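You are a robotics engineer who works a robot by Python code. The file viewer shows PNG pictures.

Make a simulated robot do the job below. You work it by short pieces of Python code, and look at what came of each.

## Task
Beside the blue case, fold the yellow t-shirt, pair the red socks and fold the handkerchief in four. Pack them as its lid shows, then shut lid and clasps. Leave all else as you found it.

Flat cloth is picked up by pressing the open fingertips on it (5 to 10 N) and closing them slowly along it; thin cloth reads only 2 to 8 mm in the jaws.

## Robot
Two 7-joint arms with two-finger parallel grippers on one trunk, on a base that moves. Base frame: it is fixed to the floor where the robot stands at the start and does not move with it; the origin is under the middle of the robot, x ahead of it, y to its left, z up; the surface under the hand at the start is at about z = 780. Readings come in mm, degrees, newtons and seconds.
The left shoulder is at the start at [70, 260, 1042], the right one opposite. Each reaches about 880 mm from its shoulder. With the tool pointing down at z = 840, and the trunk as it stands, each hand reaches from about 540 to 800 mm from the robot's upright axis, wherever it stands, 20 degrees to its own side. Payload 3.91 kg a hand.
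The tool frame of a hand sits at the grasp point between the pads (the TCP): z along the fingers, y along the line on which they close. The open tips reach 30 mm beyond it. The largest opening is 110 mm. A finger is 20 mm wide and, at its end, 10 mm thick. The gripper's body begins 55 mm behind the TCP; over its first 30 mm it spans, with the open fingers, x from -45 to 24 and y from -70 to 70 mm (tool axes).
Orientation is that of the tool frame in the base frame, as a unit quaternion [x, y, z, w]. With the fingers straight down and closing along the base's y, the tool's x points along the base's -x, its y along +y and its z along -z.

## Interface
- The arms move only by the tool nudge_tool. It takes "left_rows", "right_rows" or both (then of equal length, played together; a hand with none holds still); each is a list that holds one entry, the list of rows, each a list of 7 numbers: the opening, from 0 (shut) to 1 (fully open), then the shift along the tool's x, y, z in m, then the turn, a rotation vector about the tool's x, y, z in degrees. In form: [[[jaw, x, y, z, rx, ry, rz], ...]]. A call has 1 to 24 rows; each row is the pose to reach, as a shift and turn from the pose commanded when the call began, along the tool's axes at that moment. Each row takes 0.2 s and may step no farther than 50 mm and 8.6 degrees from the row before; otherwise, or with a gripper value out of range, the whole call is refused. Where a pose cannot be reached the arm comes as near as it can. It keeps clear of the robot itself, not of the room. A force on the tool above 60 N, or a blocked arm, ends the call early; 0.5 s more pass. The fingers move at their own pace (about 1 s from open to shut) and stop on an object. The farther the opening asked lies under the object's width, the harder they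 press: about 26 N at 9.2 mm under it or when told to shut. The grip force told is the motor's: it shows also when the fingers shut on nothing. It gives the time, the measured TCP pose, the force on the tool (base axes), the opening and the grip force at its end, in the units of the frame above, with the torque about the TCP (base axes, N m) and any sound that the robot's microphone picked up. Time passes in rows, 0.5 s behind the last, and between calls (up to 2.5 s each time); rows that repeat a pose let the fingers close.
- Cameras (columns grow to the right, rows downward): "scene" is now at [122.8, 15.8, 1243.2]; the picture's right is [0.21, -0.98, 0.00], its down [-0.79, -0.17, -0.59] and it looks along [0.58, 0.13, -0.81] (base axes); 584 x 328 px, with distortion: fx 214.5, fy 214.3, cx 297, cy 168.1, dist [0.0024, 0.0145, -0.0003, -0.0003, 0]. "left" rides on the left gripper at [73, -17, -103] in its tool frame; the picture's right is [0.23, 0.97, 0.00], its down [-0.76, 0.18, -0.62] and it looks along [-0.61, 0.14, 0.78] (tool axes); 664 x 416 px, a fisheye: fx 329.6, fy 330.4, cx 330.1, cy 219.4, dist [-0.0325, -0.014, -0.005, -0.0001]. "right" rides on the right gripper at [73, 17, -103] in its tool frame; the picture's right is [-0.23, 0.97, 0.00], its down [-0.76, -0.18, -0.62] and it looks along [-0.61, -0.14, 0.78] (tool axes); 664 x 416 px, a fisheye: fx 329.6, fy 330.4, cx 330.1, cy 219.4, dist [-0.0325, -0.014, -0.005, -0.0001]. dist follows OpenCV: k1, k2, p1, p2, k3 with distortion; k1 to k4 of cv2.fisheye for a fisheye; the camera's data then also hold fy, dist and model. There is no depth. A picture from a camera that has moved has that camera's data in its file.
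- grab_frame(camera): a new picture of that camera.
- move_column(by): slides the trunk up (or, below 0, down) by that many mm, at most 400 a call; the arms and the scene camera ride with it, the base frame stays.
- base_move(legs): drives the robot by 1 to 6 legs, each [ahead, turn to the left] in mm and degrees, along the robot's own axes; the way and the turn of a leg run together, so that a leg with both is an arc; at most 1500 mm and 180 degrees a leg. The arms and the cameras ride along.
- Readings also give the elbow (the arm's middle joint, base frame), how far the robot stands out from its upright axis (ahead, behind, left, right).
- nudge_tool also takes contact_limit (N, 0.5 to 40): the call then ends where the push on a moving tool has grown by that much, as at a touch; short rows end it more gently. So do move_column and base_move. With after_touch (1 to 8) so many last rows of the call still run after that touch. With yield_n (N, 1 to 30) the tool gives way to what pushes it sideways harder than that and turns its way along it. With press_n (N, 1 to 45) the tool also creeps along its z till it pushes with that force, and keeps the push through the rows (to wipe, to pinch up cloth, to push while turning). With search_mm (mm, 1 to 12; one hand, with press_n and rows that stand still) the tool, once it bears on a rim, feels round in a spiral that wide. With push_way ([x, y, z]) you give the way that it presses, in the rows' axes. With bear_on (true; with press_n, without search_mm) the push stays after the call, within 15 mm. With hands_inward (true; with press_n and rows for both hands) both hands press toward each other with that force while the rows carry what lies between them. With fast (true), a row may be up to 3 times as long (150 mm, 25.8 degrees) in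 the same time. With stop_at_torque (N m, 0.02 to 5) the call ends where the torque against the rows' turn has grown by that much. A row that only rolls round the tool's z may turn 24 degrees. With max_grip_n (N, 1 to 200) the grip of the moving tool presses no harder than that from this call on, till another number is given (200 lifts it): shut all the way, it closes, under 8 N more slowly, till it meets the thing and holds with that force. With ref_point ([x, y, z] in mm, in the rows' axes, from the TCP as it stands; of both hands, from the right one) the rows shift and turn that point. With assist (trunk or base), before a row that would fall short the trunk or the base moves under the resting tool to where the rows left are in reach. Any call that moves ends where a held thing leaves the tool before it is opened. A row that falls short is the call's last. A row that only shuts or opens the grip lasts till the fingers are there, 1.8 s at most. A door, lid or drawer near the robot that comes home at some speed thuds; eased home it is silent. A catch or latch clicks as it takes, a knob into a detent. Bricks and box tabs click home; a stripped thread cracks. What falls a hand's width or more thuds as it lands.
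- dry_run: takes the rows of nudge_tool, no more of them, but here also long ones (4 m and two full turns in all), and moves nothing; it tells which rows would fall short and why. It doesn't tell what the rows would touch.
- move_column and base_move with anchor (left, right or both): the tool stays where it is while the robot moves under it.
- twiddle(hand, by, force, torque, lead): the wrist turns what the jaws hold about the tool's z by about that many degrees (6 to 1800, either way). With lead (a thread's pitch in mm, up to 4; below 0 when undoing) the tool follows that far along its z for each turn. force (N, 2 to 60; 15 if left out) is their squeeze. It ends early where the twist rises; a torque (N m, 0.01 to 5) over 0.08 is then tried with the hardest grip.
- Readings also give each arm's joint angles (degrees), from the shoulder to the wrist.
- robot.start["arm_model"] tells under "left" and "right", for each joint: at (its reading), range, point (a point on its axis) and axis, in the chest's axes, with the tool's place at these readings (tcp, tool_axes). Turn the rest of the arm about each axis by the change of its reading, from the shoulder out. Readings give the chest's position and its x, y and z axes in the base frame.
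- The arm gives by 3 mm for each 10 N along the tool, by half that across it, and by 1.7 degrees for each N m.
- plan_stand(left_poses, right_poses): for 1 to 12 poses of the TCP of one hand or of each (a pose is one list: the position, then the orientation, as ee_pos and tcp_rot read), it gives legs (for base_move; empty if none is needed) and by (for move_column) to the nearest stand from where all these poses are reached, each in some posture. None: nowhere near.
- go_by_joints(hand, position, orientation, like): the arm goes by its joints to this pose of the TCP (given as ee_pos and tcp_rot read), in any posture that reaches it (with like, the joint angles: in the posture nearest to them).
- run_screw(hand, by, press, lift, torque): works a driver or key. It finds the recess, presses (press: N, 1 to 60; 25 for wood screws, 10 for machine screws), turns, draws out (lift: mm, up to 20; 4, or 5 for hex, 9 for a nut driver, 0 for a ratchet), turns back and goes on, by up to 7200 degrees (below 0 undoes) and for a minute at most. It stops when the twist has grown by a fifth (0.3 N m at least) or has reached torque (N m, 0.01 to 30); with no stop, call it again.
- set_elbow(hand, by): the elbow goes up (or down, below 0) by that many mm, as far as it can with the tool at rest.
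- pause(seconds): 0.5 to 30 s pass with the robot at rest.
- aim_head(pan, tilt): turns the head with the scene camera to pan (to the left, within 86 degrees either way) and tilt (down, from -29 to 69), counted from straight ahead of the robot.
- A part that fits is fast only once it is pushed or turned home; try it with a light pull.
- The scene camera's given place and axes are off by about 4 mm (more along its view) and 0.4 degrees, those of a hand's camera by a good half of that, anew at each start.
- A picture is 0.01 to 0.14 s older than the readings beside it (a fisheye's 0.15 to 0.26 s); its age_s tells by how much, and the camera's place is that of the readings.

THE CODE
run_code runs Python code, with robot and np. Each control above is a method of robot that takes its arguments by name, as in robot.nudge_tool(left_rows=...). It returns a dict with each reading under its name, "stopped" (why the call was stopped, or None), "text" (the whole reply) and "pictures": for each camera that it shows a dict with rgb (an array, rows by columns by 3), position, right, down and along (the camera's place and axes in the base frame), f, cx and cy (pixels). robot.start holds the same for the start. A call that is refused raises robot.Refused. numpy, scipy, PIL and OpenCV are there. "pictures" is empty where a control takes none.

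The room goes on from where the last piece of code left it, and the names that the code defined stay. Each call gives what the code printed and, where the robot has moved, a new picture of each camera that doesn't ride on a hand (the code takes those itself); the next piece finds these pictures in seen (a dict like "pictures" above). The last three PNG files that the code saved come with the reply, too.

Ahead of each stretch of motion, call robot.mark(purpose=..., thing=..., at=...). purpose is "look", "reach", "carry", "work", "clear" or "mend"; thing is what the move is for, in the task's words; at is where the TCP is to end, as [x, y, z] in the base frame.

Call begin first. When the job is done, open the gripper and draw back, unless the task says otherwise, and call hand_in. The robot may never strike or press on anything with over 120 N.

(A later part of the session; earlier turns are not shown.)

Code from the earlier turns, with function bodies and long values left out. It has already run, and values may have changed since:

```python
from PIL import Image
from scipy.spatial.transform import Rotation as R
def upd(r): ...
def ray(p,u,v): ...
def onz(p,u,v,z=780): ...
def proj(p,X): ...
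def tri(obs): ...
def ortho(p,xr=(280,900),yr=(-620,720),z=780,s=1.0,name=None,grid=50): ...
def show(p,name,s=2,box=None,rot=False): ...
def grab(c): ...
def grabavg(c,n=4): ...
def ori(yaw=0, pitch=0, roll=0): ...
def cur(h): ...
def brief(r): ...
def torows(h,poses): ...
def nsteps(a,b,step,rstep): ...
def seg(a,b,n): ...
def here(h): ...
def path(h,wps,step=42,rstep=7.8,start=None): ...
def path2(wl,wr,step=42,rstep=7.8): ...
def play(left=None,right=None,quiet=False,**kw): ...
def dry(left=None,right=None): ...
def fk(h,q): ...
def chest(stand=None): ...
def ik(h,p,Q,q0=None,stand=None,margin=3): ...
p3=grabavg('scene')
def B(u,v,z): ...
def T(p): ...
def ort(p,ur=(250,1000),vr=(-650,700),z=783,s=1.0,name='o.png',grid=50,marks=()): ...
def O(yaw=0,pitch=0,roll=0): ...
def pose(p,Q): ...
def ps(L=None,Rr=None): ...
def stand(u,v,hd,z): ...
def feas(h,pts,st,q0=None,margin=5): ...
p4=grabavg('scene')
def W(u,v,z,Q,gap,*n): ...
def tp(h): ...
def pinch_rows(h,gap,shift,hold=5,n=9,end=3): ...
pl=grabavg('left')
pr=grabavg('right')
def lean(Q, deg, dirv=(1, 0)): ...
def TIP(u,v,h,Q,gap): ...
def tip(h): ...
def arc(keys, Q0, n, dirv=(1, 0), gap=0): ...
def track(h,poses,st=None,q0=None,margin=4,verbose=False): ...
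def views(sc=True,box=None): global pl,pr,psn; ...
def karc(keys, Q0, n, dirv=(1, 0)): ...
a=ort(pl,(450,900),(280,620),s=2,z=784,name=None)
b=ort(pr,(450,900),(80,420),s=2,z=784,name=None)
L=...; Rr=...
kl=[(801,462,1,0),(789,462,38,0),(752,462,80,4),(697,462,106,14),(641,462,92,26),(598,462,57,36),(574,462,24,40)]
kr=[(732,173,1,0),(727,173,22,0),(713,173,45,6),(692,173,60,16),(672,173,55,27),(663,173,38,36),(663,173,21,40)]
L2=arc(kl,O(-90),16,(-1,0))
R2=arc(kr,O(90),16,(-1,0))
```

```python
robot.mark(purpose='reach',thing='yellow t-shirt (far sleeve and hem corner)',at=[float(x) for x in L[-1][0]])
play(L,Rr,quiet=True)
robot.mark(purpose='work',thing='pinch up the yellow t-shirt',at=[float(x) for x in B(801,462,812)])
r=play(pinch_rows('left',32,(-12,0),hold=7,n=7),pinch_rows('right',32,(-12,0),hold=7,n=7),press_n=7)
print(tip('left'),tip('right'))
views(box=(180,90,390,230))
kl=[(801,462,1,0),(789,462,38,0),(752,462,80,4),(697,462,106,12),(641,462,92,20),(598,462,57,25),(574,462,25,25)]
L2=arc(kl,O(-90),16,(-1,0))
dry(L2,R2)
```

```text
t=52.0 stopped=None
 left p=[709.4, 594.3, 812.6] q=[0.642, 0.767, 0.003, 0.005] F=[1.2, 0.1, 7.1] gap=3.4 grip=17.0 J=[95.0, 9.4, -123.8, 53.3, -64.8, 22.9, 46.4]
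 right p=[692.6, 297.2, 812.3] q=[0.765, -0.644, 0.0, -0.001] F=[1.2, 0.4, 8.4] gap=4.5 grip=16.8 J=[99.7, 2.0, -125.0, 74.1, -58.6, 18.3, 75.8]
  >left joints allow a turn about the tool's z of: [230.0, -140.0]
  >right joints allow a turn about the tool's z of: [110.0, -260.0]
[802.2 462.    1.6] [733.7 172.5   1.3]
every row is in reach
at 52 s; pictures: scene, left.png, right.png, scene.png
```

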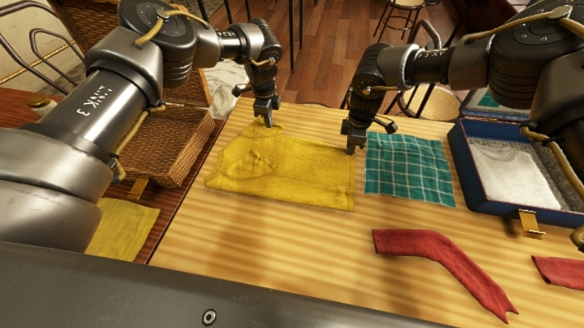

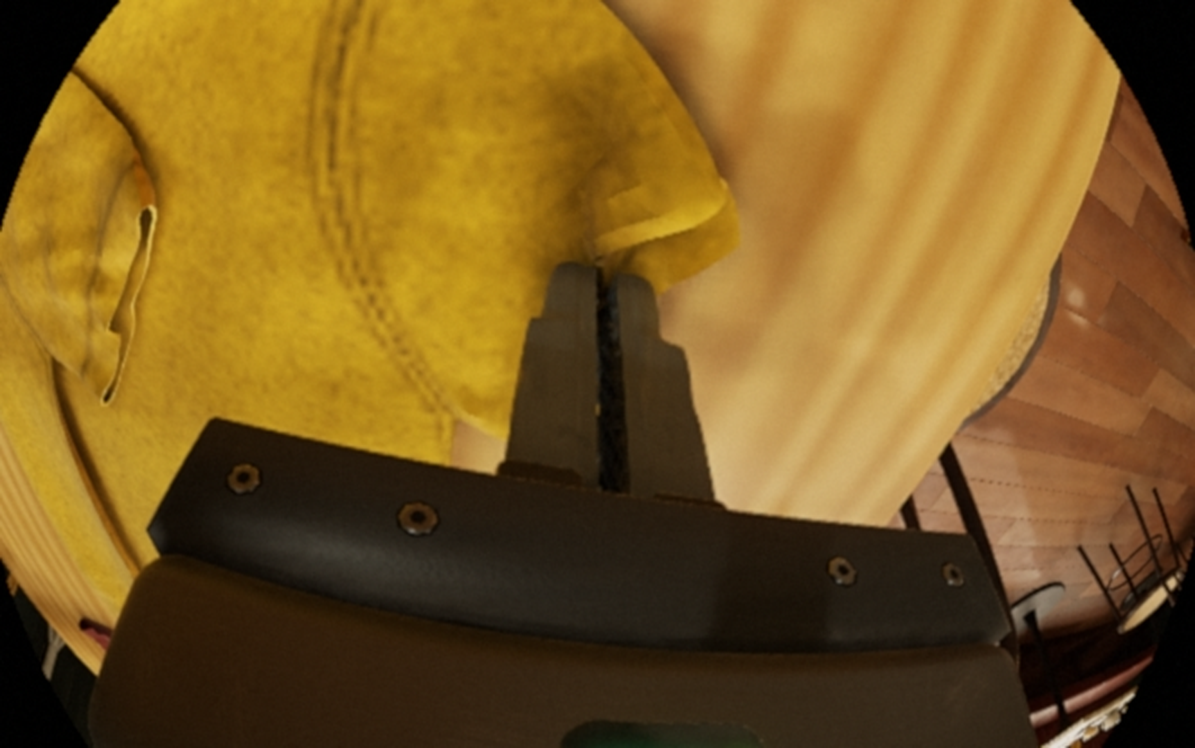

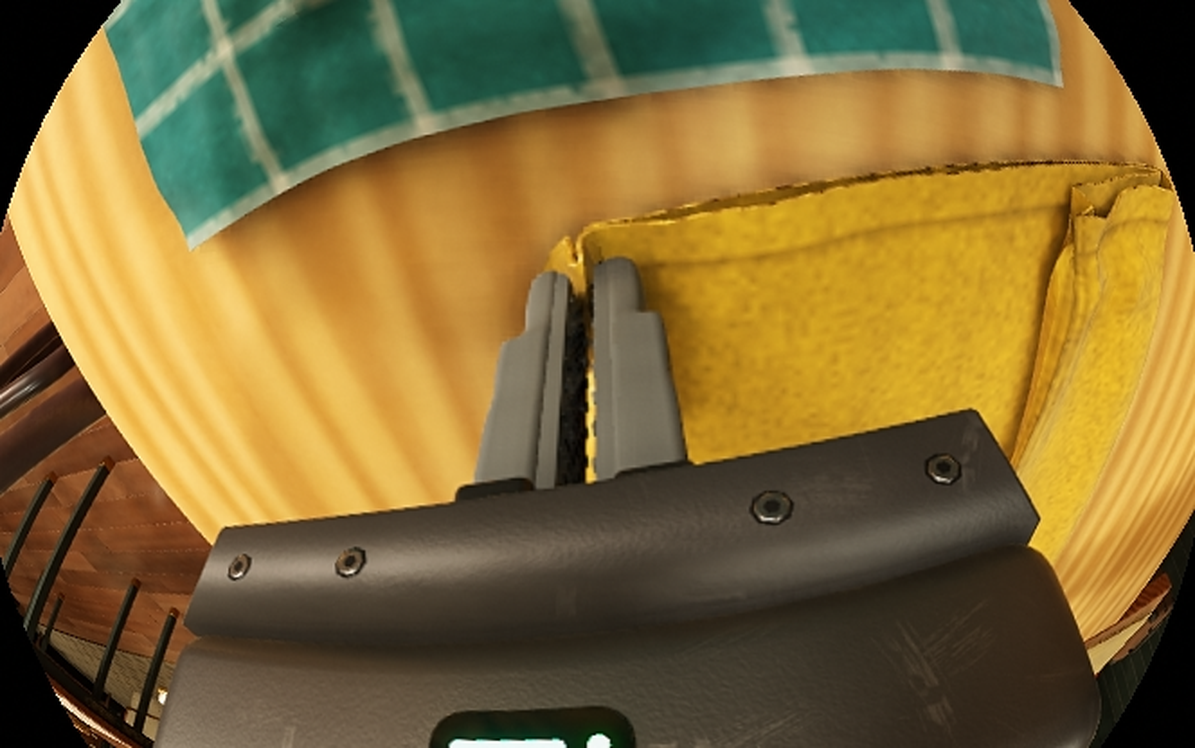

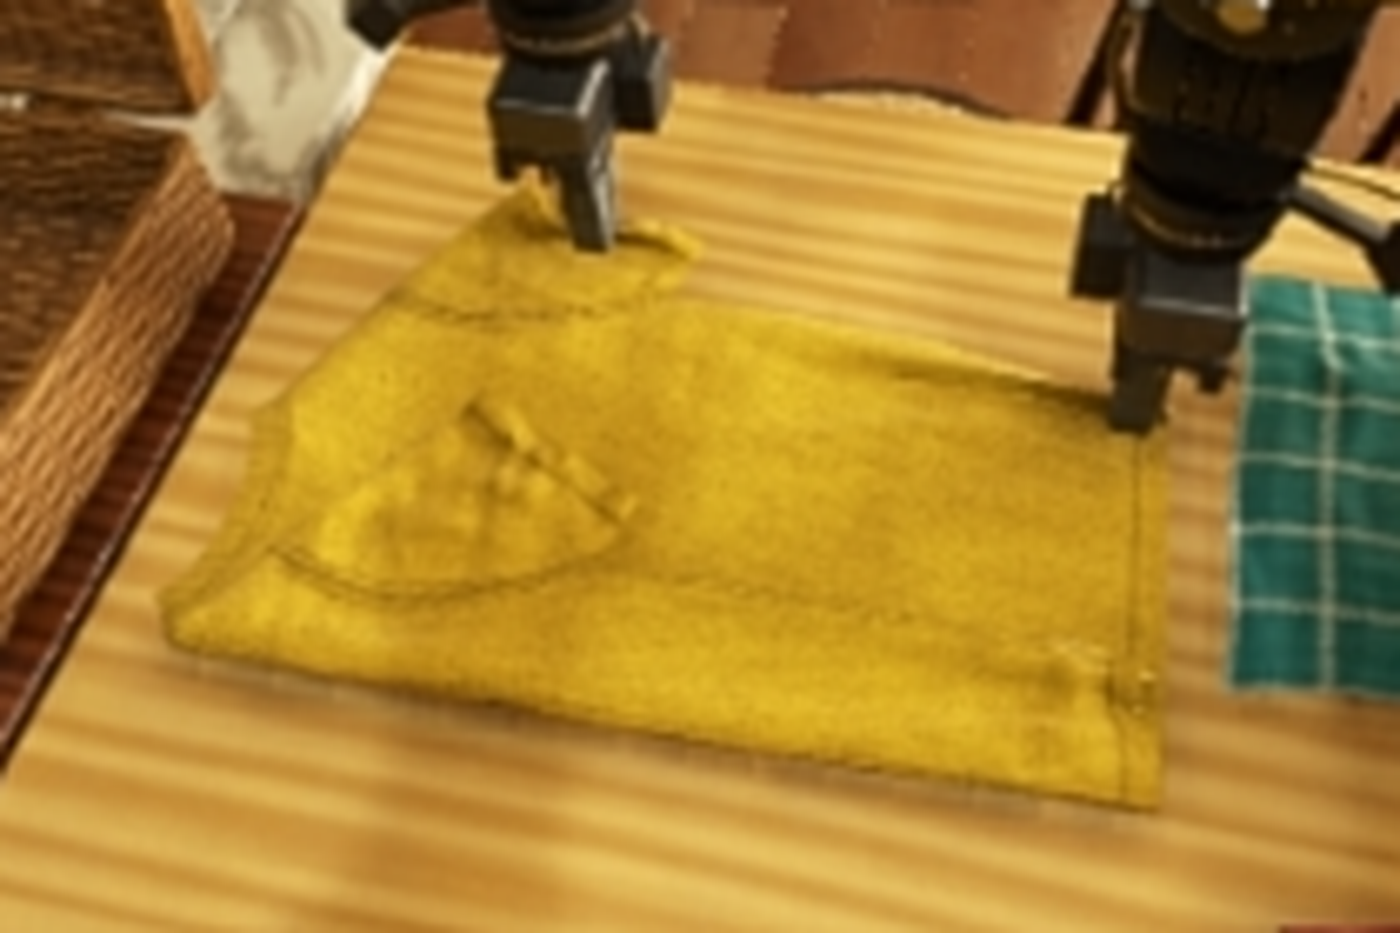

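```python
kl=[(801,462,1,0),(789,462,38,0),(752,462,80,4),(697,462,106,12),(643,462,92,20),(601,462,57,25),(577,462,27,25)]
kr=[(733,173,1,0),(728,173,22,0),(714,173,44,6),(694,173,58,16),(676,173,53,27),(667,173,37,36),(666,173,21,40)]
L2=arc(kl,O(-90),16,(-1,0));R2=arc(kr,O(90),16,(-1,0))
robot.mark(purpose='work',thing='fold the far side of the yellow t-shirt',at=[float(x) for x in L2[-1][0]])
play(L2,R2)
print(tip('left'),tip('right'))
views()
ort(psn,(450,900),(100,650),s=2.2,z=786,name='scene.png')
```

```text
t=55.7 stopped=None
 left p=[474.9, 553.5, 833.8] q=[0.63, 0.746, 0.165, 0.136] F=[0.0, 0.0, -0.3] gap=3.1 grip=16.9 J=[102.1, 24.4, -123.1, 140.0, -72.2, -36.7, 111.5]
 right p=[605.8, 282.4, 821.4] q=[0.722, -0.601, 0.221, -0.263] F=[-0.2, 0.0, 0.3] gap=4.3 grip=16.9 J=[102.5, -5.0, -129.9, 119.5, -72.1, -41.4, 128.5]
  >left joints allow a turn about the tool's z of: [280.0, -60.0]
  >right joints allow a turn about the tool's z of: [40.0, -300.0]
[576.3 462.7  25.5] [665.  173.   17.5]
at 56 s; pictures: scene, left.png, right.png, scene.png
```

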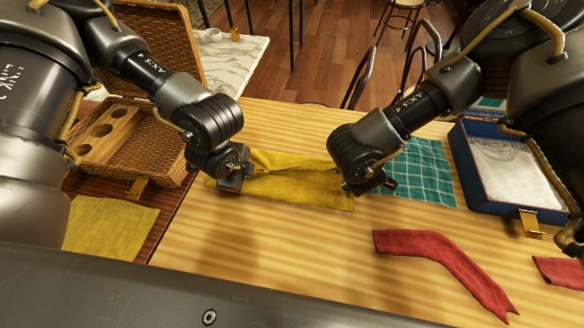

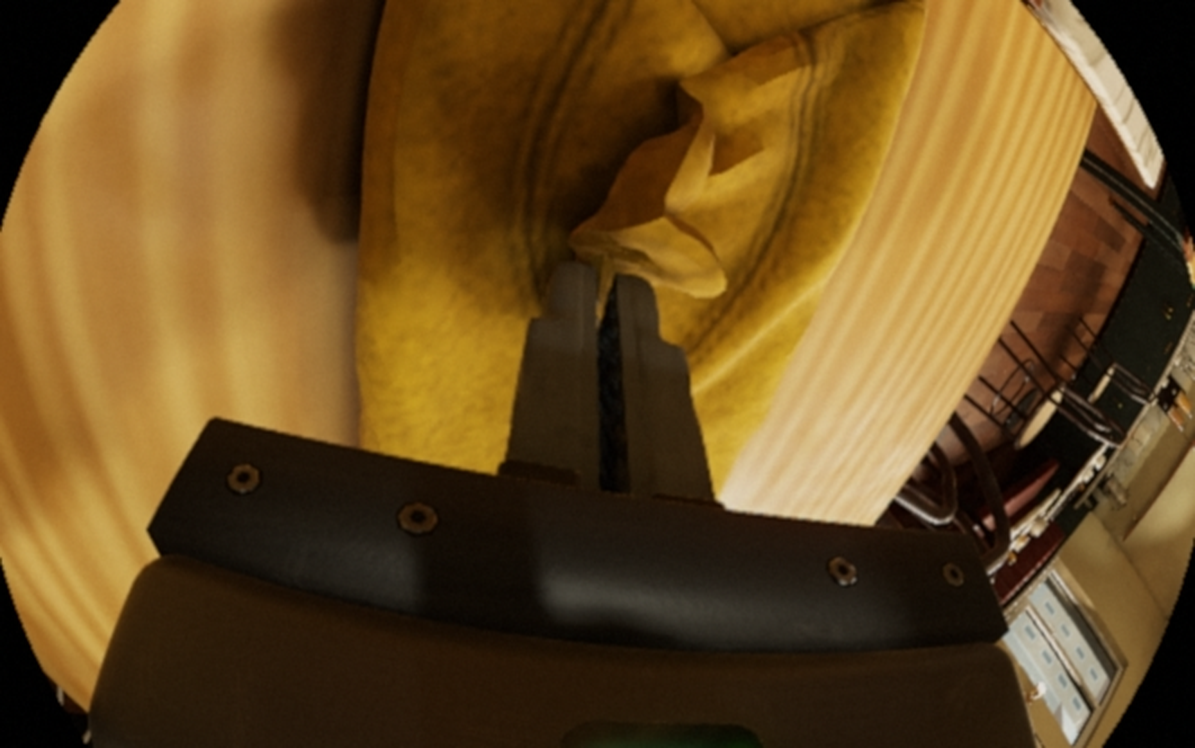

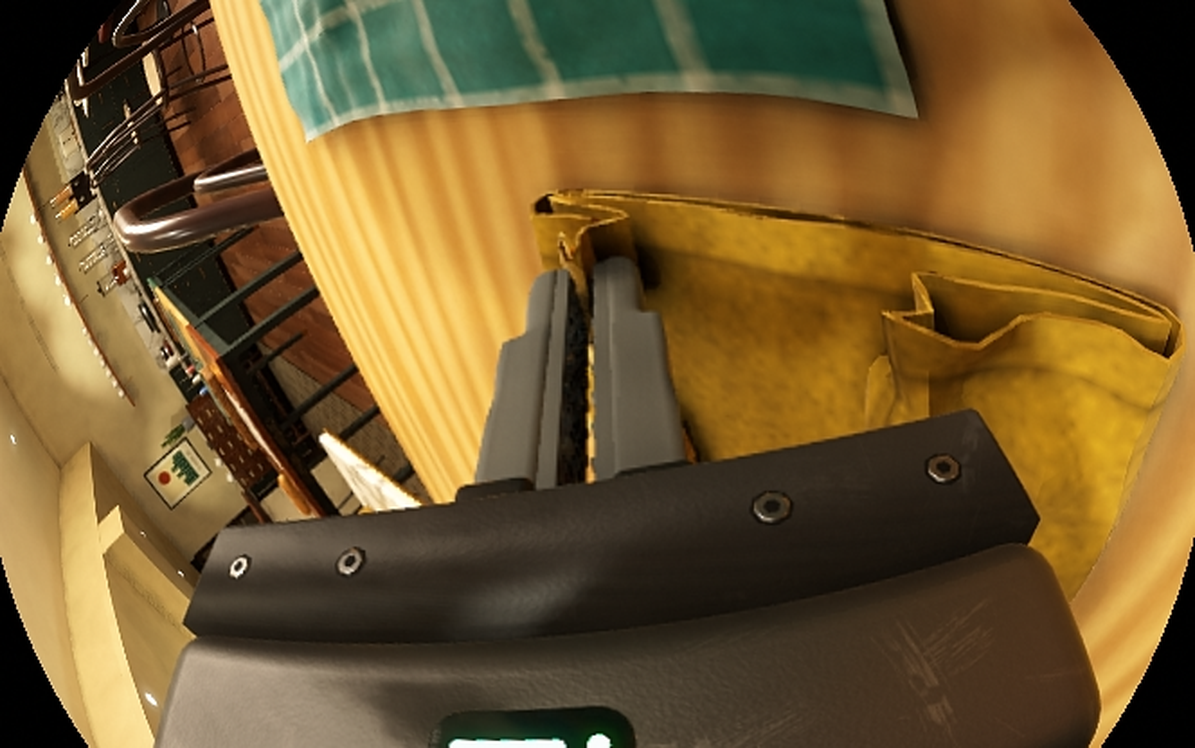

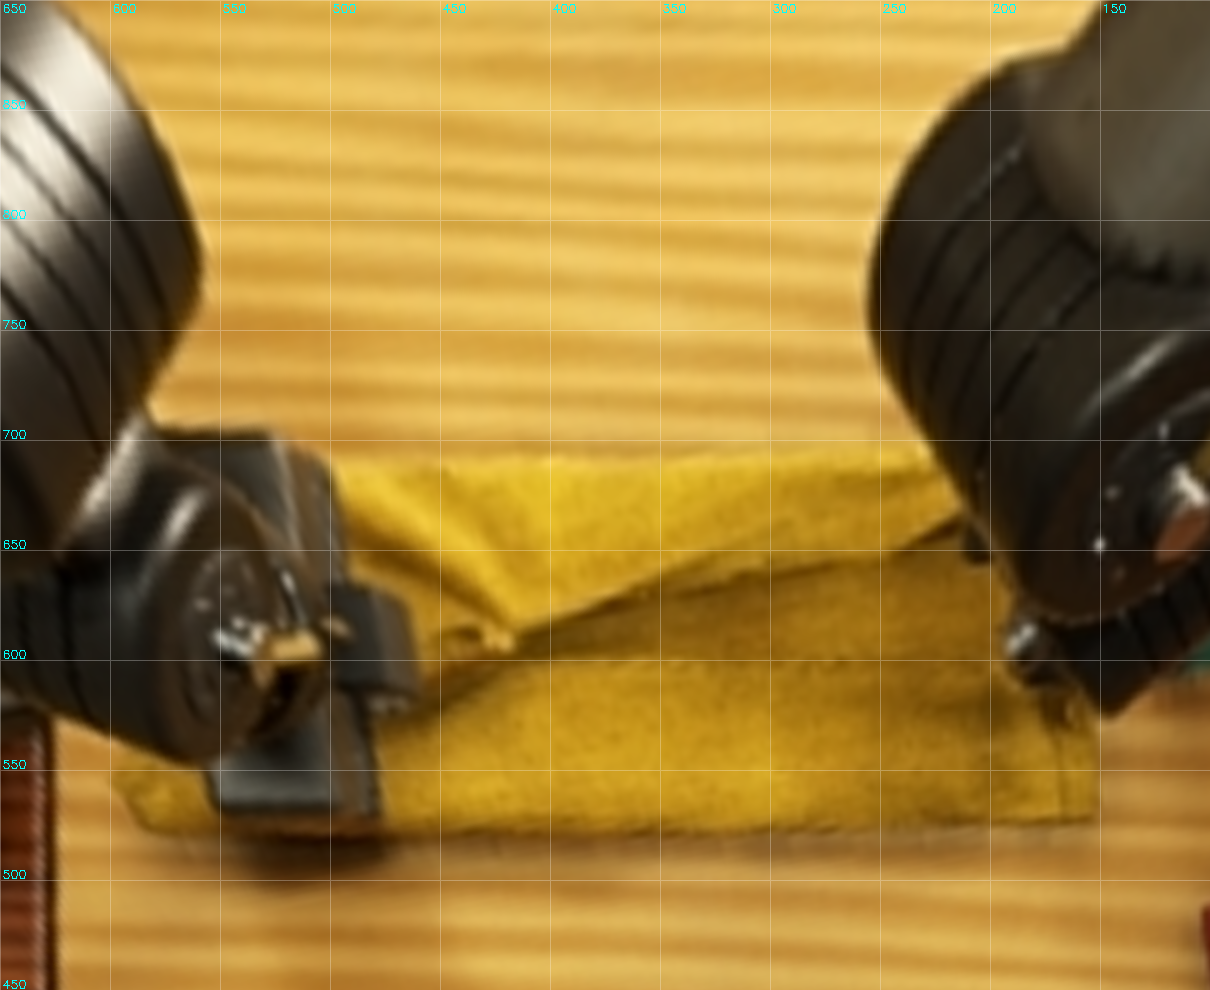

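```python
kl=[(576,463,26,25,0,0),(578,464,28,20,0,24),(586,472,28,6,0,54),(586,476,19,0,0,56),(552,476,19,0,0,56),(515,476,20,0,0,50),(505,470,55,0,0,46),(530,440,110,0,0,46)]
kr=[(665,173,18,40,0,0),(657,173,20,36,0,22),(648,173,17,22,0,24),(636,173,14,8,0,24),(624,173,14,0,0,22),(612,173,20,0,0,22),(590,173,55,0,0,30),(555,165,110,0,0,44)]
L=karc(kl,O(-90),24,(-1,0));Rr=karc(kr,O(90),24,(-1,0))
dry(L,Rr)
```

```text
every row is in reach
at 56 s; pictures: scene
```

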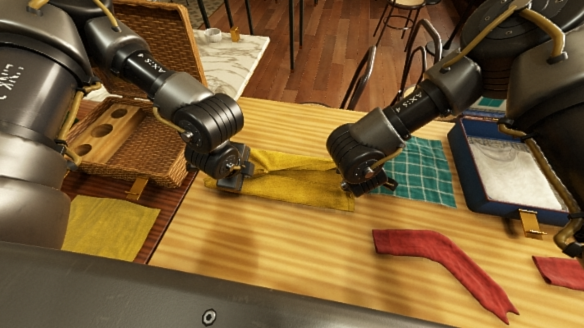

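```python
robot.mark(purpose='clear',thing='yellow t-shirt (let go and smooth the side)',at=[float(x) for x in L[-1][0]])
play(L,Rr)
views()
a=ort(pl,(450,750),(280,620),s=2.2,z=790,name=None);b=ort(pr,(450,750),(80,420),s=2.2,z=786,name=None)
Image.fromarray(np.hstack([a,b])).save('right.png')
ort(psn,(450,900),(100,650),s=2.2,z=786,name='scene.png')
```

```text
t=61.6 stopped=None
 left p=[446.3, 525.2, 920.8] q=[0.641, 0.767, 0.0, 0.0] F=[-0.2, -0.1, -0.1] gap=45.8 grip=0.1 J=[114.6, 27.9, -111.8, 134.7, -68.0, 8.7, 103.1]
 right p=[517.3, 259.0, 920.9] q=[0.765, -0.644, -0.003, -0.001] F=[0.0, -0.2, -0.1] gap=44.5 grip=0.1 J=[113.8, 11.5, -110.0, 122.9, -64.7, 11.7, 111.5]
  >left joints allow a turn about the tool's z of: [270.0, -70.0]
  >right joints allow a turn about the tool's z of: [60.0, -280.0]
at 62 s; pictures: scene, left.png, right.png, scene.png
```

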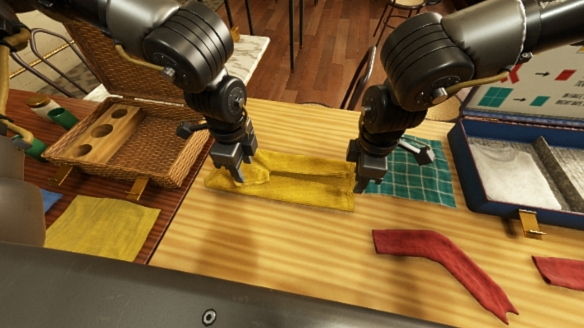

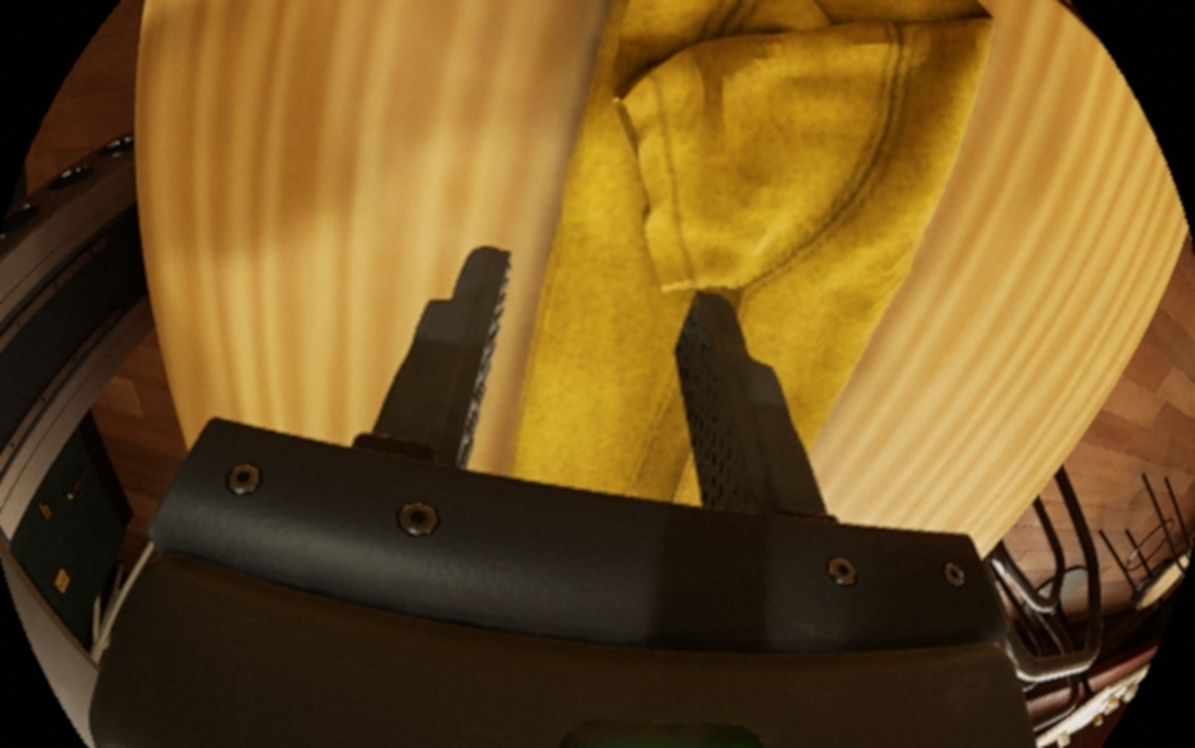

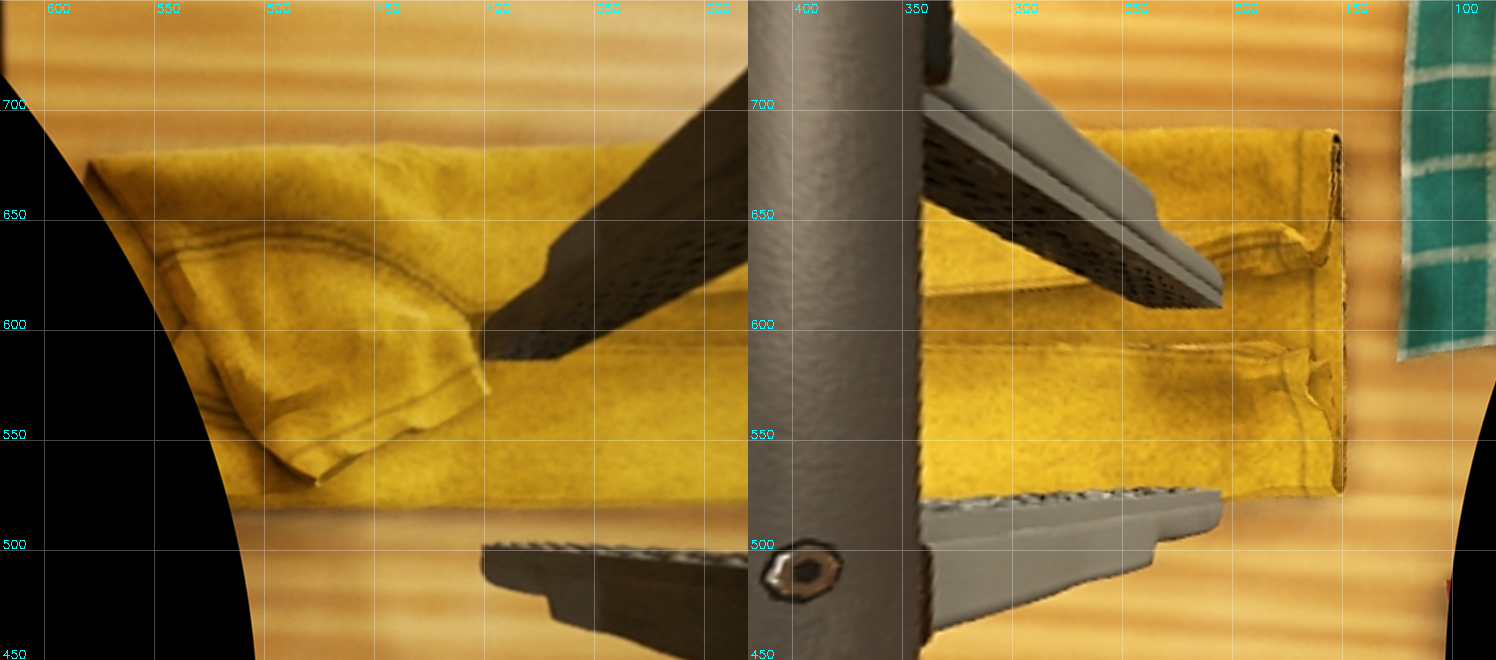

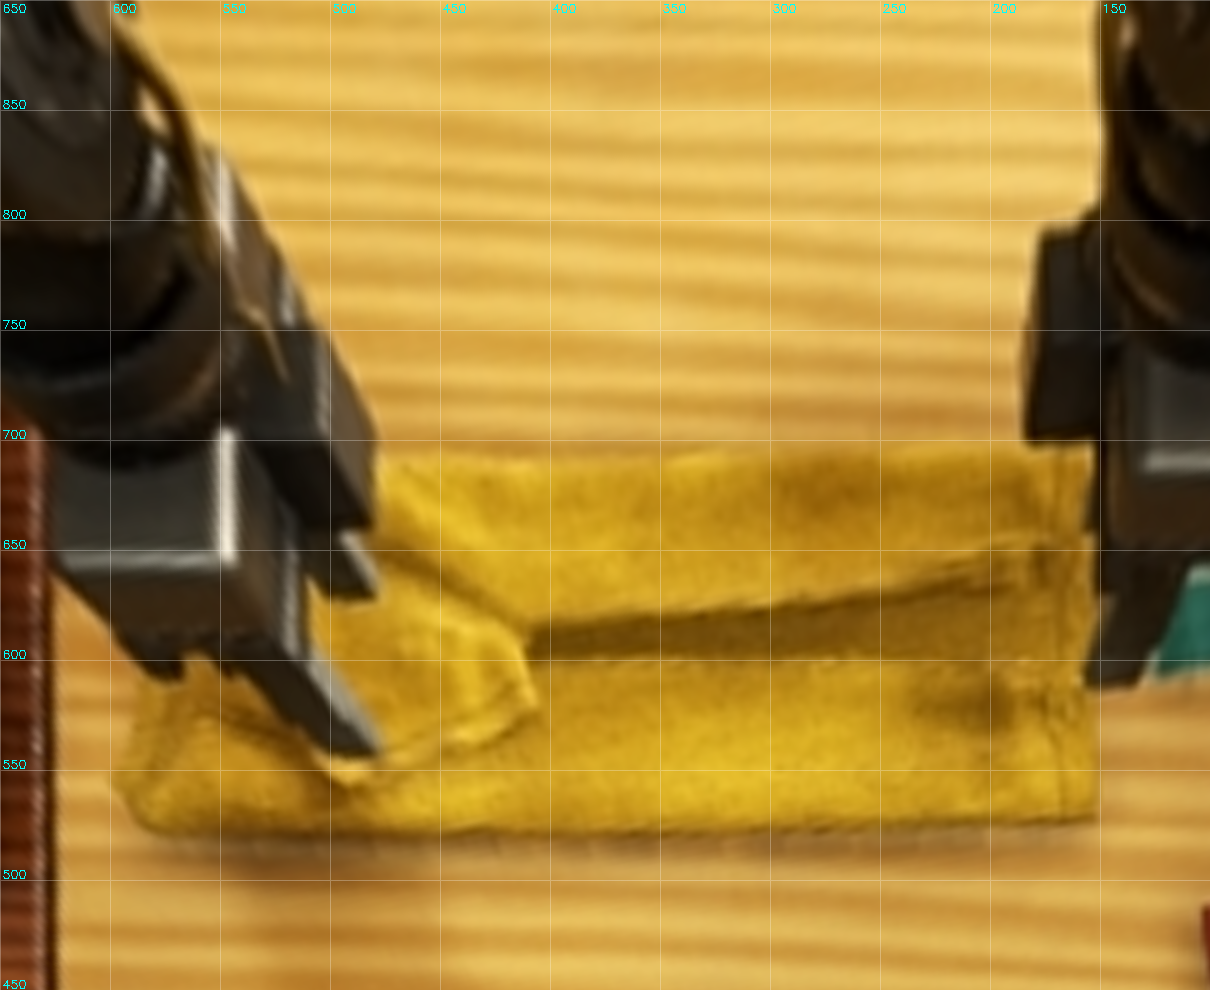

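```python
def QL2(p=12): return O(-180,p)
def QR2(p=12): return O(0,p)
print(QL2().apply([0,0,1]),QR2().apply([0,0,1]))
def half(p,ul=670,ur=545,endlean=15,n=14):
    kk=[(196,2,0),(215,62,0),(275,130,2),(372,166,6),(462,140,11),(520,88,endlean),(546,36,endlean)]
    A=arc([(ul,)+k for k in kk],QL2(p),n,(0,1));Bb=arc([(ur,)+k for k in kk],QR2(p),n,(0,1))
    return A,Bb
for p in (0,12):
    A,Bb=half(p)
    L=[TIP(660,260,110,O(-140,p/2),40),TIP(670,180,60,QL2(p),40),TIP(670,180,10,QL2(p),40)]+A
    Rr=[TIP(545,170,90,O(40,p/2),40),TIP(545,180,60,QR2(p),40),TIP(545,180,10,QR2(p),40)]+Bb
    print(p);dry(L,Rr)
    print(track('left',L)[0],track('right',Rr)[0])
# basket rim
print(tri([(p3,735/2.5,176/2.5),(p4,565/2.5,205/2.5),(psn,199,100)]))
for nm,o in [('rim near',[(p3,608/2.5,238/2.5),(p4,482/2.5,330/2.5)])]:
    X,e=tri(o);print(nm,T(X),e)
print(T(onz(p4,482/2.5,330/2.5,860)),T(onz(p4,565/2.5,205/2.5,860)),T(onz(p4,500/2.5,368/2.5,772)))
```

```text
[-0.2 -0.  -1. ] [ 0.2  0.  -1. ]
0
right hand would fall short: row 2, 3, 4, 5, 6, 7, 8, 9, 10, 11, 12, 13, 14, 15, 16, 17 (row 2: joint 7 at its end (1 is at the shoulder); short by 24.0 mm and 30.0 degrees; no clear posture reaches the last pose from here; with assist the robot looks for a place from which the rows are in reach)
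[0, 0, 0, 0, 0, 0, 0, 0, 0, 0, 0, 0, 0, 0, 0, 0, 0] [0, 116, 103, 110, 118, 124, 126, 120, 107, 110, 130, 158, 186, 210, 227, 234, 238]
12
right hand would fall short: row 2, 3, 4, 5, 6, 7, 8, 9, 10, 11, 12, 13, 14, 15, 16, 17 (row 2: joint 5, 7 at its end (1 is at the shoulder); short by 28.0 mm and 34.0 degrees; no clear posture reaches the last pose from here; with assist the robot looks for a place from which the rows are in reach)
[0, 7, 10, 0, 0, 0, 0, 0, 0, 0, 0, 0, 0, 0, 0, 0, 0] [0, 146, 129, 139, 149, 159, 164, 159, 145, 142, 152, 172, 195, 215, 229, 236, 238]
(array([666.7, 812.3, 848.4]), [array([-0.1, -2. ]), array([-5. , -2.4]), array([6.9, 4.7])])
rim near [499.5 646.9 864.3] [array([ 0.8, -0.9]), array([-0.5,  1.3])]
[508.3 651.6 860. ] [770.5 649.8 860. ] [520.  668.8 772. ]
at 62 s; pictures: scene
```

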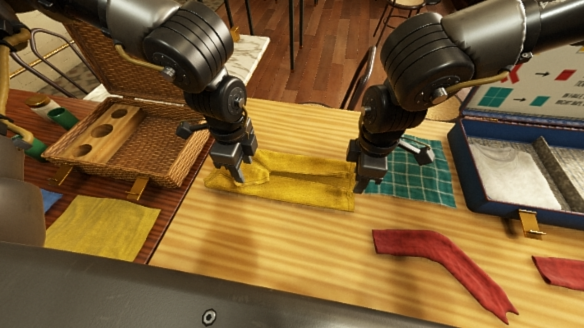

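```python
def QL2(p=8): return O(-180,p)      # body leans to +u
def QR2(p=15): return O(180,-p)     # body leans to -u
def half(pl_,pr_,ul=670,ur=545,endlean=10,n=14):
    kk=[(196,2,0),(215,62,0),(275,130,1),(372,166,endlean*.4),(462,140,endlean*.8),(520,88,endlean),(546,36,endlean)]
    A=arc([(ul,)+k for k in kk],QL2(pl_),n,(0,1));Bb=arc([(ur,)+k for k in kk],QR2(pr_),n,(0,1))
    return A,Bb
for a,b in ((8,15),(0,20),(12,20)):
    A,Bb=half(a,b)
    L=[TIP(670,300,110,O(-140,a/2),40),TIP(670,180,60,QL2(a),40),TIP(670,180,10,QL2(a),40)]+A
    Rr=[TIP(545,170,90,O(140,-b/2),40),TIP(545,180,60,QR2(b),40),TIP(545,180,10,QR2(b),40)]+Bb
    print(a,b);dry(L,Rr)
    print(track('left',L),track('right',Rr))
```

```text
8 15
right hand would fall short: row 10, 11, 12, 13, 14, 15, 16, 17 (row 10: the arm would meet the robot's body; short by 23.0 mm and 1.0 degrees; no clear posture reaches the last pose from here; with assist the robot looks for a place from which the rows are in reach)
([0, 0, 0, 0, 0, 0, 0, 0, 0, 0, 0, 0, 0, 0, 0, 0, 0], array([  99.7,   38. , -114.1,   89.1,  -69.6,   20.5,  -40.7])) ([0, 0, 0, 0, 0, 0, 0, 0, 0, 24, 68, 111, 147, 175, 194, 205, 211], array([ 81.8, -19. , -88.8,  82.3, -76. , -21.6,   3.8]))
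0 20
right hand would fall short: row 10, 11, 12, 13, 14, 15, 16, 17 (row 10: the arm would meet the robot's body; short by 34.0 mm and 1.0 degrees; no clear posture reaches the last pose from here; with assist the robot looks for a place from which the rows are in reach)
([0, 0, 0, 0, 0, 0, 0, 0, 0, 0, 0, 0, 0, 0, 0, 0, 0], array([ 114.5,   34.9, -141.6,  101.1,  -41.3,   17.8,  -27.3])) ([0, 0, 0, 0, 0, 0, 0, 0, 0, 33, 76, 117, 153, 180, 198, 208, 214], array([ 79.5, -19. , -87.9,  83.6, -77.3, -28.3,   2. ]))
12 20
right hand would fall short: row 10, 11, 12, 13, 14, 15, 16, 17 (row 10: the arm would meet the robot's body; short by 34.0 mm and 1.0 degrees; no clear posture reaches the last pose from here; with assist the robot looks for a place from which the rows are in reach)
([0, 7, 10, 0, 0, 0, 0, 0, 0, 0, 0, 0, 0, 0, 0, 0, 0], array([ 100.8,   34.7, -118.1,   84.3,  -69.8,   26.5,  -43.2])) ([0, 0, 0, 0, 0, 0, 0, 0, 0, 33, 76, 117, 153, 180, 198, 208, 214], array([ 79.5, -19. , -87.9,  83.6, -77.3, -28.3,   2. ]))
at 62 s; pictures: scene
```

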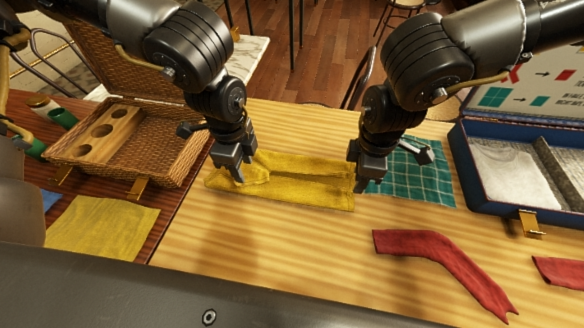

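```python
A,Bb=half(8,15,n=6)
L=[TIP(670,180,2,QL2(8),40)]+A;Rr=[TIP(545,180,2,QR2(15),40)]+Bb
qL=[110,20,-125,90,-60,20,0];qR=[105,5,-125,100,-60,10,20]
for u in (140,190):
  for hd in (15,25,35,45):
    for z in (1134,1220):
        st=stand(u,240,hd,z)
        print(u,hd,z,track('left',L,st,qL)[0],track('right',Rr,st,qR)[0])
```

```text
140 15 1134 [94, 65, 21, 0, 0, 0, 0] [0, 0, 0, 0, 42, 102, 125]
140 15 1220 [102, 70, 22, 0, 0, 0, 0] [0, 0, 0, 0, 48, 104, 123]
140 25 1134 [164, 135, 88, 28, 0, 0, 0] [44, 44, 1, 0, 0, 41, 63]
140 25 1220 [169, 140, 90, 26, 0, 0, 0] [0, 4, 0, 0, 0, 44, 65]
140 35 1134 [235, 207, 158, 94, 50, 30, 29] [91, 95, 52, 0, 0, 0, 2]
140 35 1220 [236, 210, 161, 94, 52, 38, 40] [23, 51, 35, 0, 0, 0, 6]
140 45 1134 [305, 279, 230, 163, 118, 103, 102] [134, 144, 104, 0, 0, 0, 0]
140 45 1220 [300, 278, 233, 165, 121, 109, 113] [55, 94, 85, 0, 0, 0, 0]
190 15 1134 [69, 38, 0, 0, 0, 0, 0] [32, 29, 0, 0, 58, 117, 140]
190 15 1220 [76, 43, 0, 0, 0, 0, 0] [0, 0, 0, 0, 67, 120, 137]
190 25 1134 [139, 108, 57, 0, 0, 0, 0] [79, 77, 28, 0, 4, 58, 80]
190 25 1220 [142, 112, 59, 0, 0, 0, 0] [14, 35, 13, 0, 14, 63, 81]
190 35 1134 [207, 178, 126, 55, 8, 0, 0] [124, 125, 77, 0, 0, 0, 21]
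190 35 1220 [206, 180, 129, 55, 9, 0, 0] [50, 78, 59, 0, 0, 7, 25]
190 45 1134 [274, 247, 195, 123, 75, 58, 56] [166, 174, 127, 13, 0, 0, 0]
190 45 1220 [266, 246, 199, 126, 77, 63, 66] [81, 119, 106, 8, 0, 0, 0]
at 62 s; pictures: none, as the robot has not moved
```

```python
ul,ur=670,545
kl1=[(ul,196,2,0),(ul,214,60,3),(ul,270,126,10),(ul,360,163,16)]
kr1=[(ur,196,2,0),(ur,214,60,-4),(ur,270,126,-12),(ur,360,163,-18)]
kl2=[(ul,360,163,16),(ul,455,143,14),(ul,517,92,10),(ul,546,38,6)]
kr2=[(ur,360,163,-18),(ur,455,143,-10),(ur,517,92,-2),(ur,546,38,3)]
A1=arc(kl1,QL2(6),8,(0,1));B1=arc(kr1,QR2(15),8,(0,1));A2=arc(kl2,QL2(6),8,(0,1));B2=arc(kr2,QR2(15),8,(0,1))
L=[TIP(670,300,110,O(-140,3),40),TIP(670,180,60,QL2(6),40),TIP(670,180,10,QL2(6),40)]+A1
Rr=[TIP(545,170,90,O(140,-8),40),TIP(545,180,60,QR2(15),40),TIP(545,180,10,QR2(15),40)]+B1
dry(L,Rr)
_,ql=track('left',L);_,qr=track('right',Rr)
for u,v,hd in ((140,239,33),(140,239,37),(160,246,33),(160,246,37),(180,252,35)):
    st=stand(u,v,hd,1134)
    print(u,hd,track('left',A1[-1:]+A2,st,ql,margin=3)[0],track('right',B1[-1:]+B2,st,qr,margin=3)[0])
```

```text
every row is in reach
140 33 [39, 25, 14, 7, 4, 3, 4, 6, 9] [20, 0, 0, 0, 0, 0, 0, 0, 0]
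140 37 [67, 53, 43, 37, 33, 33, 33, 35, 38] [41, 0, 0, 0, 0, 0, 0, 0, 0]
160 33 [26, 12, 1, 0, 0, 0, 0, 0, 0] [37, 0, 0, 0, 0, 0, 0, 0, 0]
160 37 [53, 39, 29, 22, 18, 17, 18, 19, 22] [58, 10, 0, 0, 0, 0, 0, 0, 0]
180 35 [26, 12, 0, 0, 0, 0, 0, 0, 0] [63, 14, 0, 0, 0, 0, 0, 0, 0]
at 62 s; pictures: scene
```

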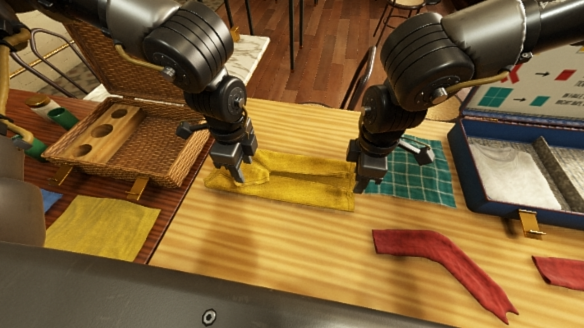

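```python
for vm,lm,rm in ((375,16,-16),(385,16,-20)):
  ML=[TIP(ul,vm,163,lean(QL2(3),lm,(0,1)),0),TIP(ul,546,38,lean(QL2(3),6,(0,1)),0)]
  MR=[TIP(ur,vm,163,lean(QR2(16),rm,(0,1)),0),TIP(ur,546,38,lean(QR2(16),0,(0,1)),0),TIP(ur,546,38,lean(QR2(16),-8,(0,1)),0),TIP(ur,600,30,lean(QR2(16),-20,(0,1)),0)]
  print(vm,'now',track('left',ML[:1],None,ql,3)[0],track('right',MR[:1],None,qr,3)[0])
  for u,v,hd in ((140,239,26),(140,239,29),(140,239,32),(160,246,29),(160,246,32)):
    st=stand(u,v,hd,1134)
    print('  ',u,hd,track('left',ML,st,ql,margin=3)[0],track('right',MR,st,qr,margin=3)[0])
```

```text
375 now [0] [0]
   140 26 [0, 0] [0, 10, 0, 0]
   140 29 [0, 0] [0, 0, 0, 0]
   140 32 [14, 0] [0, 0, 0, 0]
   160 29 [0, 0] [0, 0, 0, 0]
   160 32 [1, 0] [12, 0, 0, 0]
385 now [0] [0]
   140 26 [0, 0] [0, 10, 0, 0]
   140 29 [0, 0] [0, 0, 0, 0]
   140 32 [10, 0] [0, 0, 0, 0]
   160 29 [0, 0] [1, 0, 0, 0]
   160 32 [0, 0] [17, 0, 0, 0]
at 62 s; pictures: none, as the robot has not moved
```

```python
def QL2(p=5): return O(-180,p)
def QR2(p=15): return O(180,-p)
L,Rr=path2([TIP(660,300,105,O(-140,3),42),TIP(668,182,55,QL2(),42)],[TIP(548,172,90,O(140,-8),42),TIP(546,182,55,QR2(),42)])
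dry(L,Rr)
robot.mark(purpose='reach',thing='yellow t-shirt (hem corners)',at=[float(x) for x in L[-1][0]])
play(L,Rr)
views()
a=ort(pl,(480,740),(100,340),s=3,z=786,name=None);b=ort(pr,(480,740),(100,340),s=3,z=786,name=None)
Image.fromarray(np.hstack([a,b])).save('right.png')
```

```text
every row is in reach
t=64.8 stopped=None
 left p=[628.3, 295.9, 865.7] q=[0.995, 0.087, -0.045, 0.003] F=[-0.1, 0.1, 0.0] gap=42.8 grip=0.0 J=[105.8, -17.6, -124.0, 67.1, -59.2, 33.6, -3.6]
 right p=[498.1, 272.0, 864.8] q=[0.987, 0.089, 0.13, -0.011] F=[0.1, -0.2, 0.0] gap=41.5 grip=0.1 J=[111.4, -1.0, -118.2, 131.3, -64.2, -12.9, 38.6]
  >left joints allow a turn about the tool's z of: [90.0, -190.0]
  >right joints allow a turn about the tool's z of: [130.0, -210.0]
at 65 s; pictures: scene, left.png, scene.png, right.png
```

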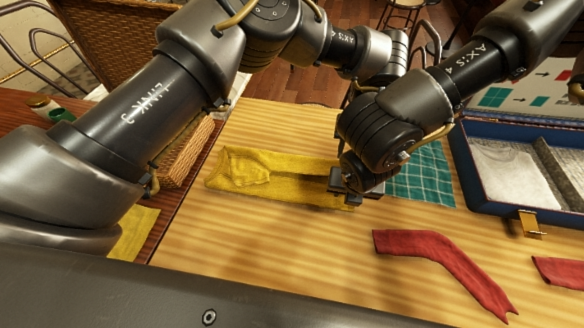

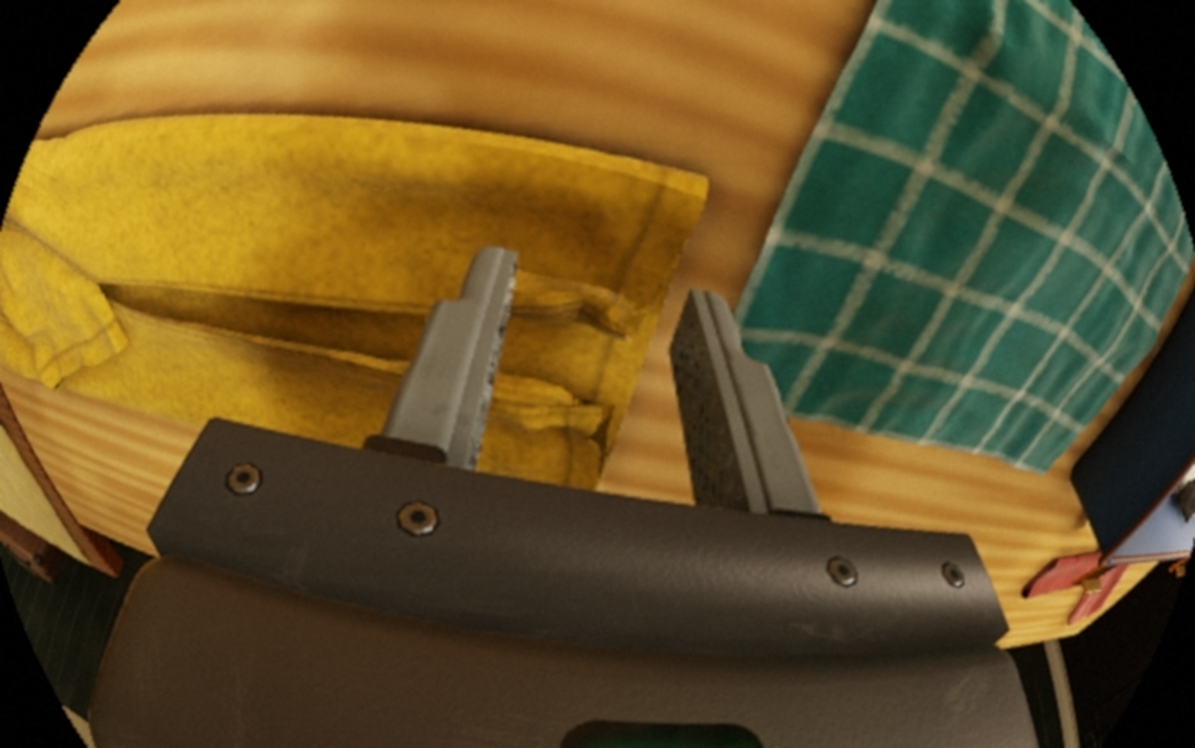

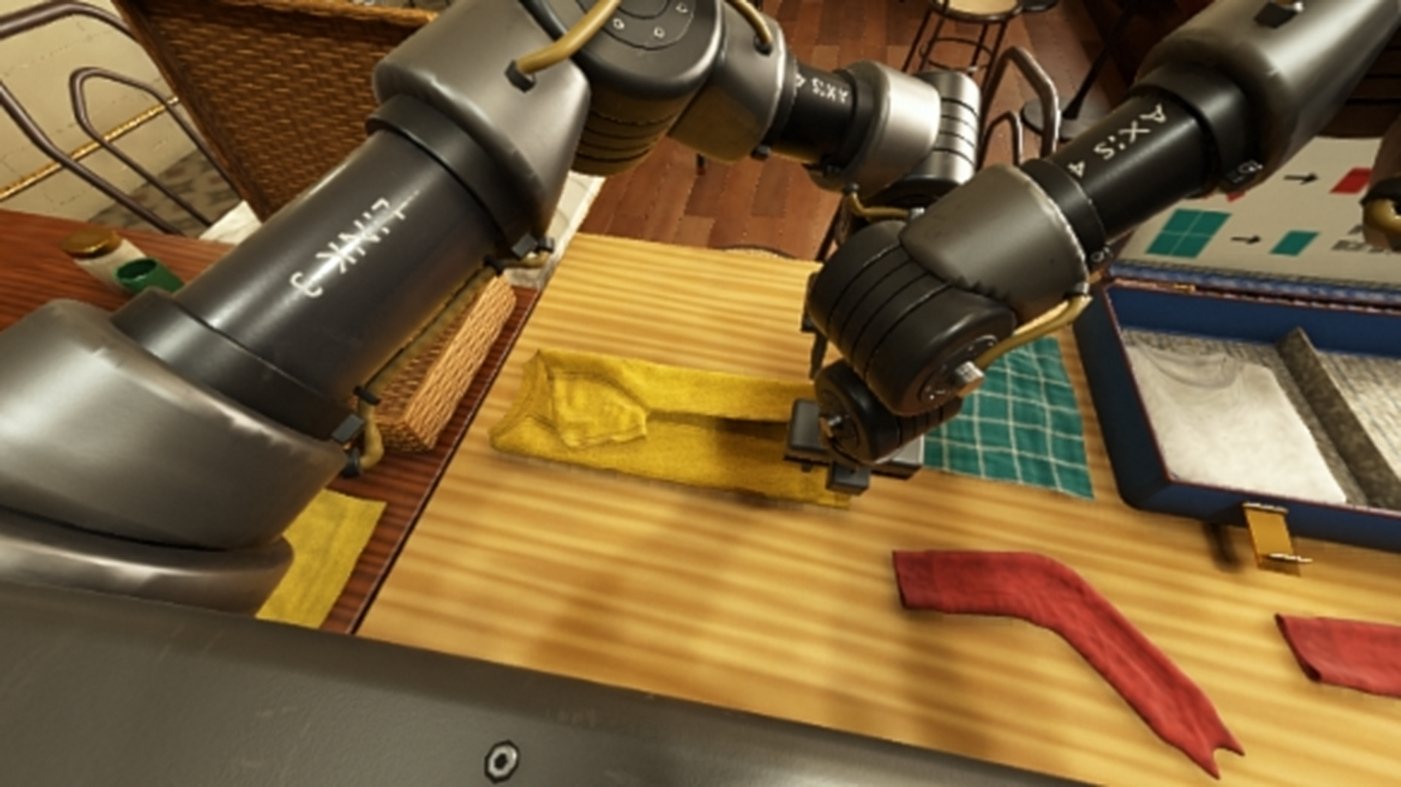

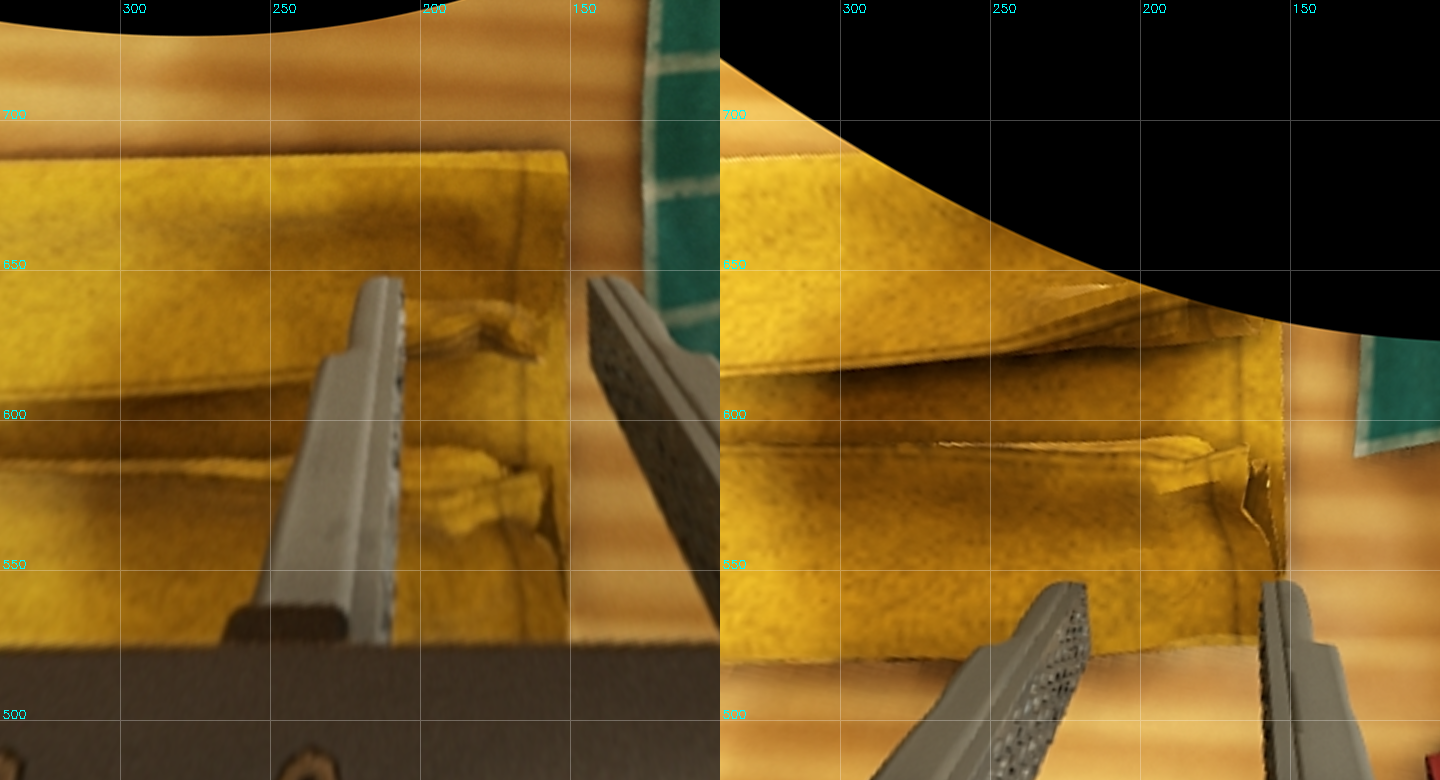

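```python
L,Rr=path2([TIP(667,181,11,QL2(),42)],[TIP(549,181,13,QR2(),42)],step=16)
robot.mark(purpose='reach',thing='yellow t-shirt (hem corners)',at=[float(x) for x in L[-1][0]])
play(L,Rr,quiet=True)
robot.mark(purpose='work',thing='pinch up the yellow t-shirt',at=[float(x) for x in B(667,196,813)])
r=play(pinch_rows('left',42,(0,15),hold=7,n=9),pinch_rows('right',42,(0,15),hold=7,n=9),press_n=8)
print(tip('left'),tip('right'))
views()
```

```text
t=70.4 stopped=None
 left p=[624.5, 307.2, 814.8] q=[0.995, 0.089, -0.042, 0.005] F=[0.5, -1.5, 9.2] gap=7.3 grip=20.1 J=[99.2, -15.7, -123.6, 66.9, -59.6, 26.5, -5.3]
 right p=[501.6, 286.0, 815.6] q=[0.988, 0.086, 0.128, -0.01] F=[0.4, -2.2, 7.6] gap=7.0 grip=17.4 J=[104.0, -3.5, -121.5, 124.6, -64.3, -17.6, 35.6]
  >left joints allow a turn about the tool's z of: [180.0, -190.0]
  >right joints allow a turn about the tool's z of: [130.0, -210.0]
[665.8 194.    3.9] [551.3 194.5   5.6]
at 70 s; pictures: scene, left.png, right.png, scene.png
```

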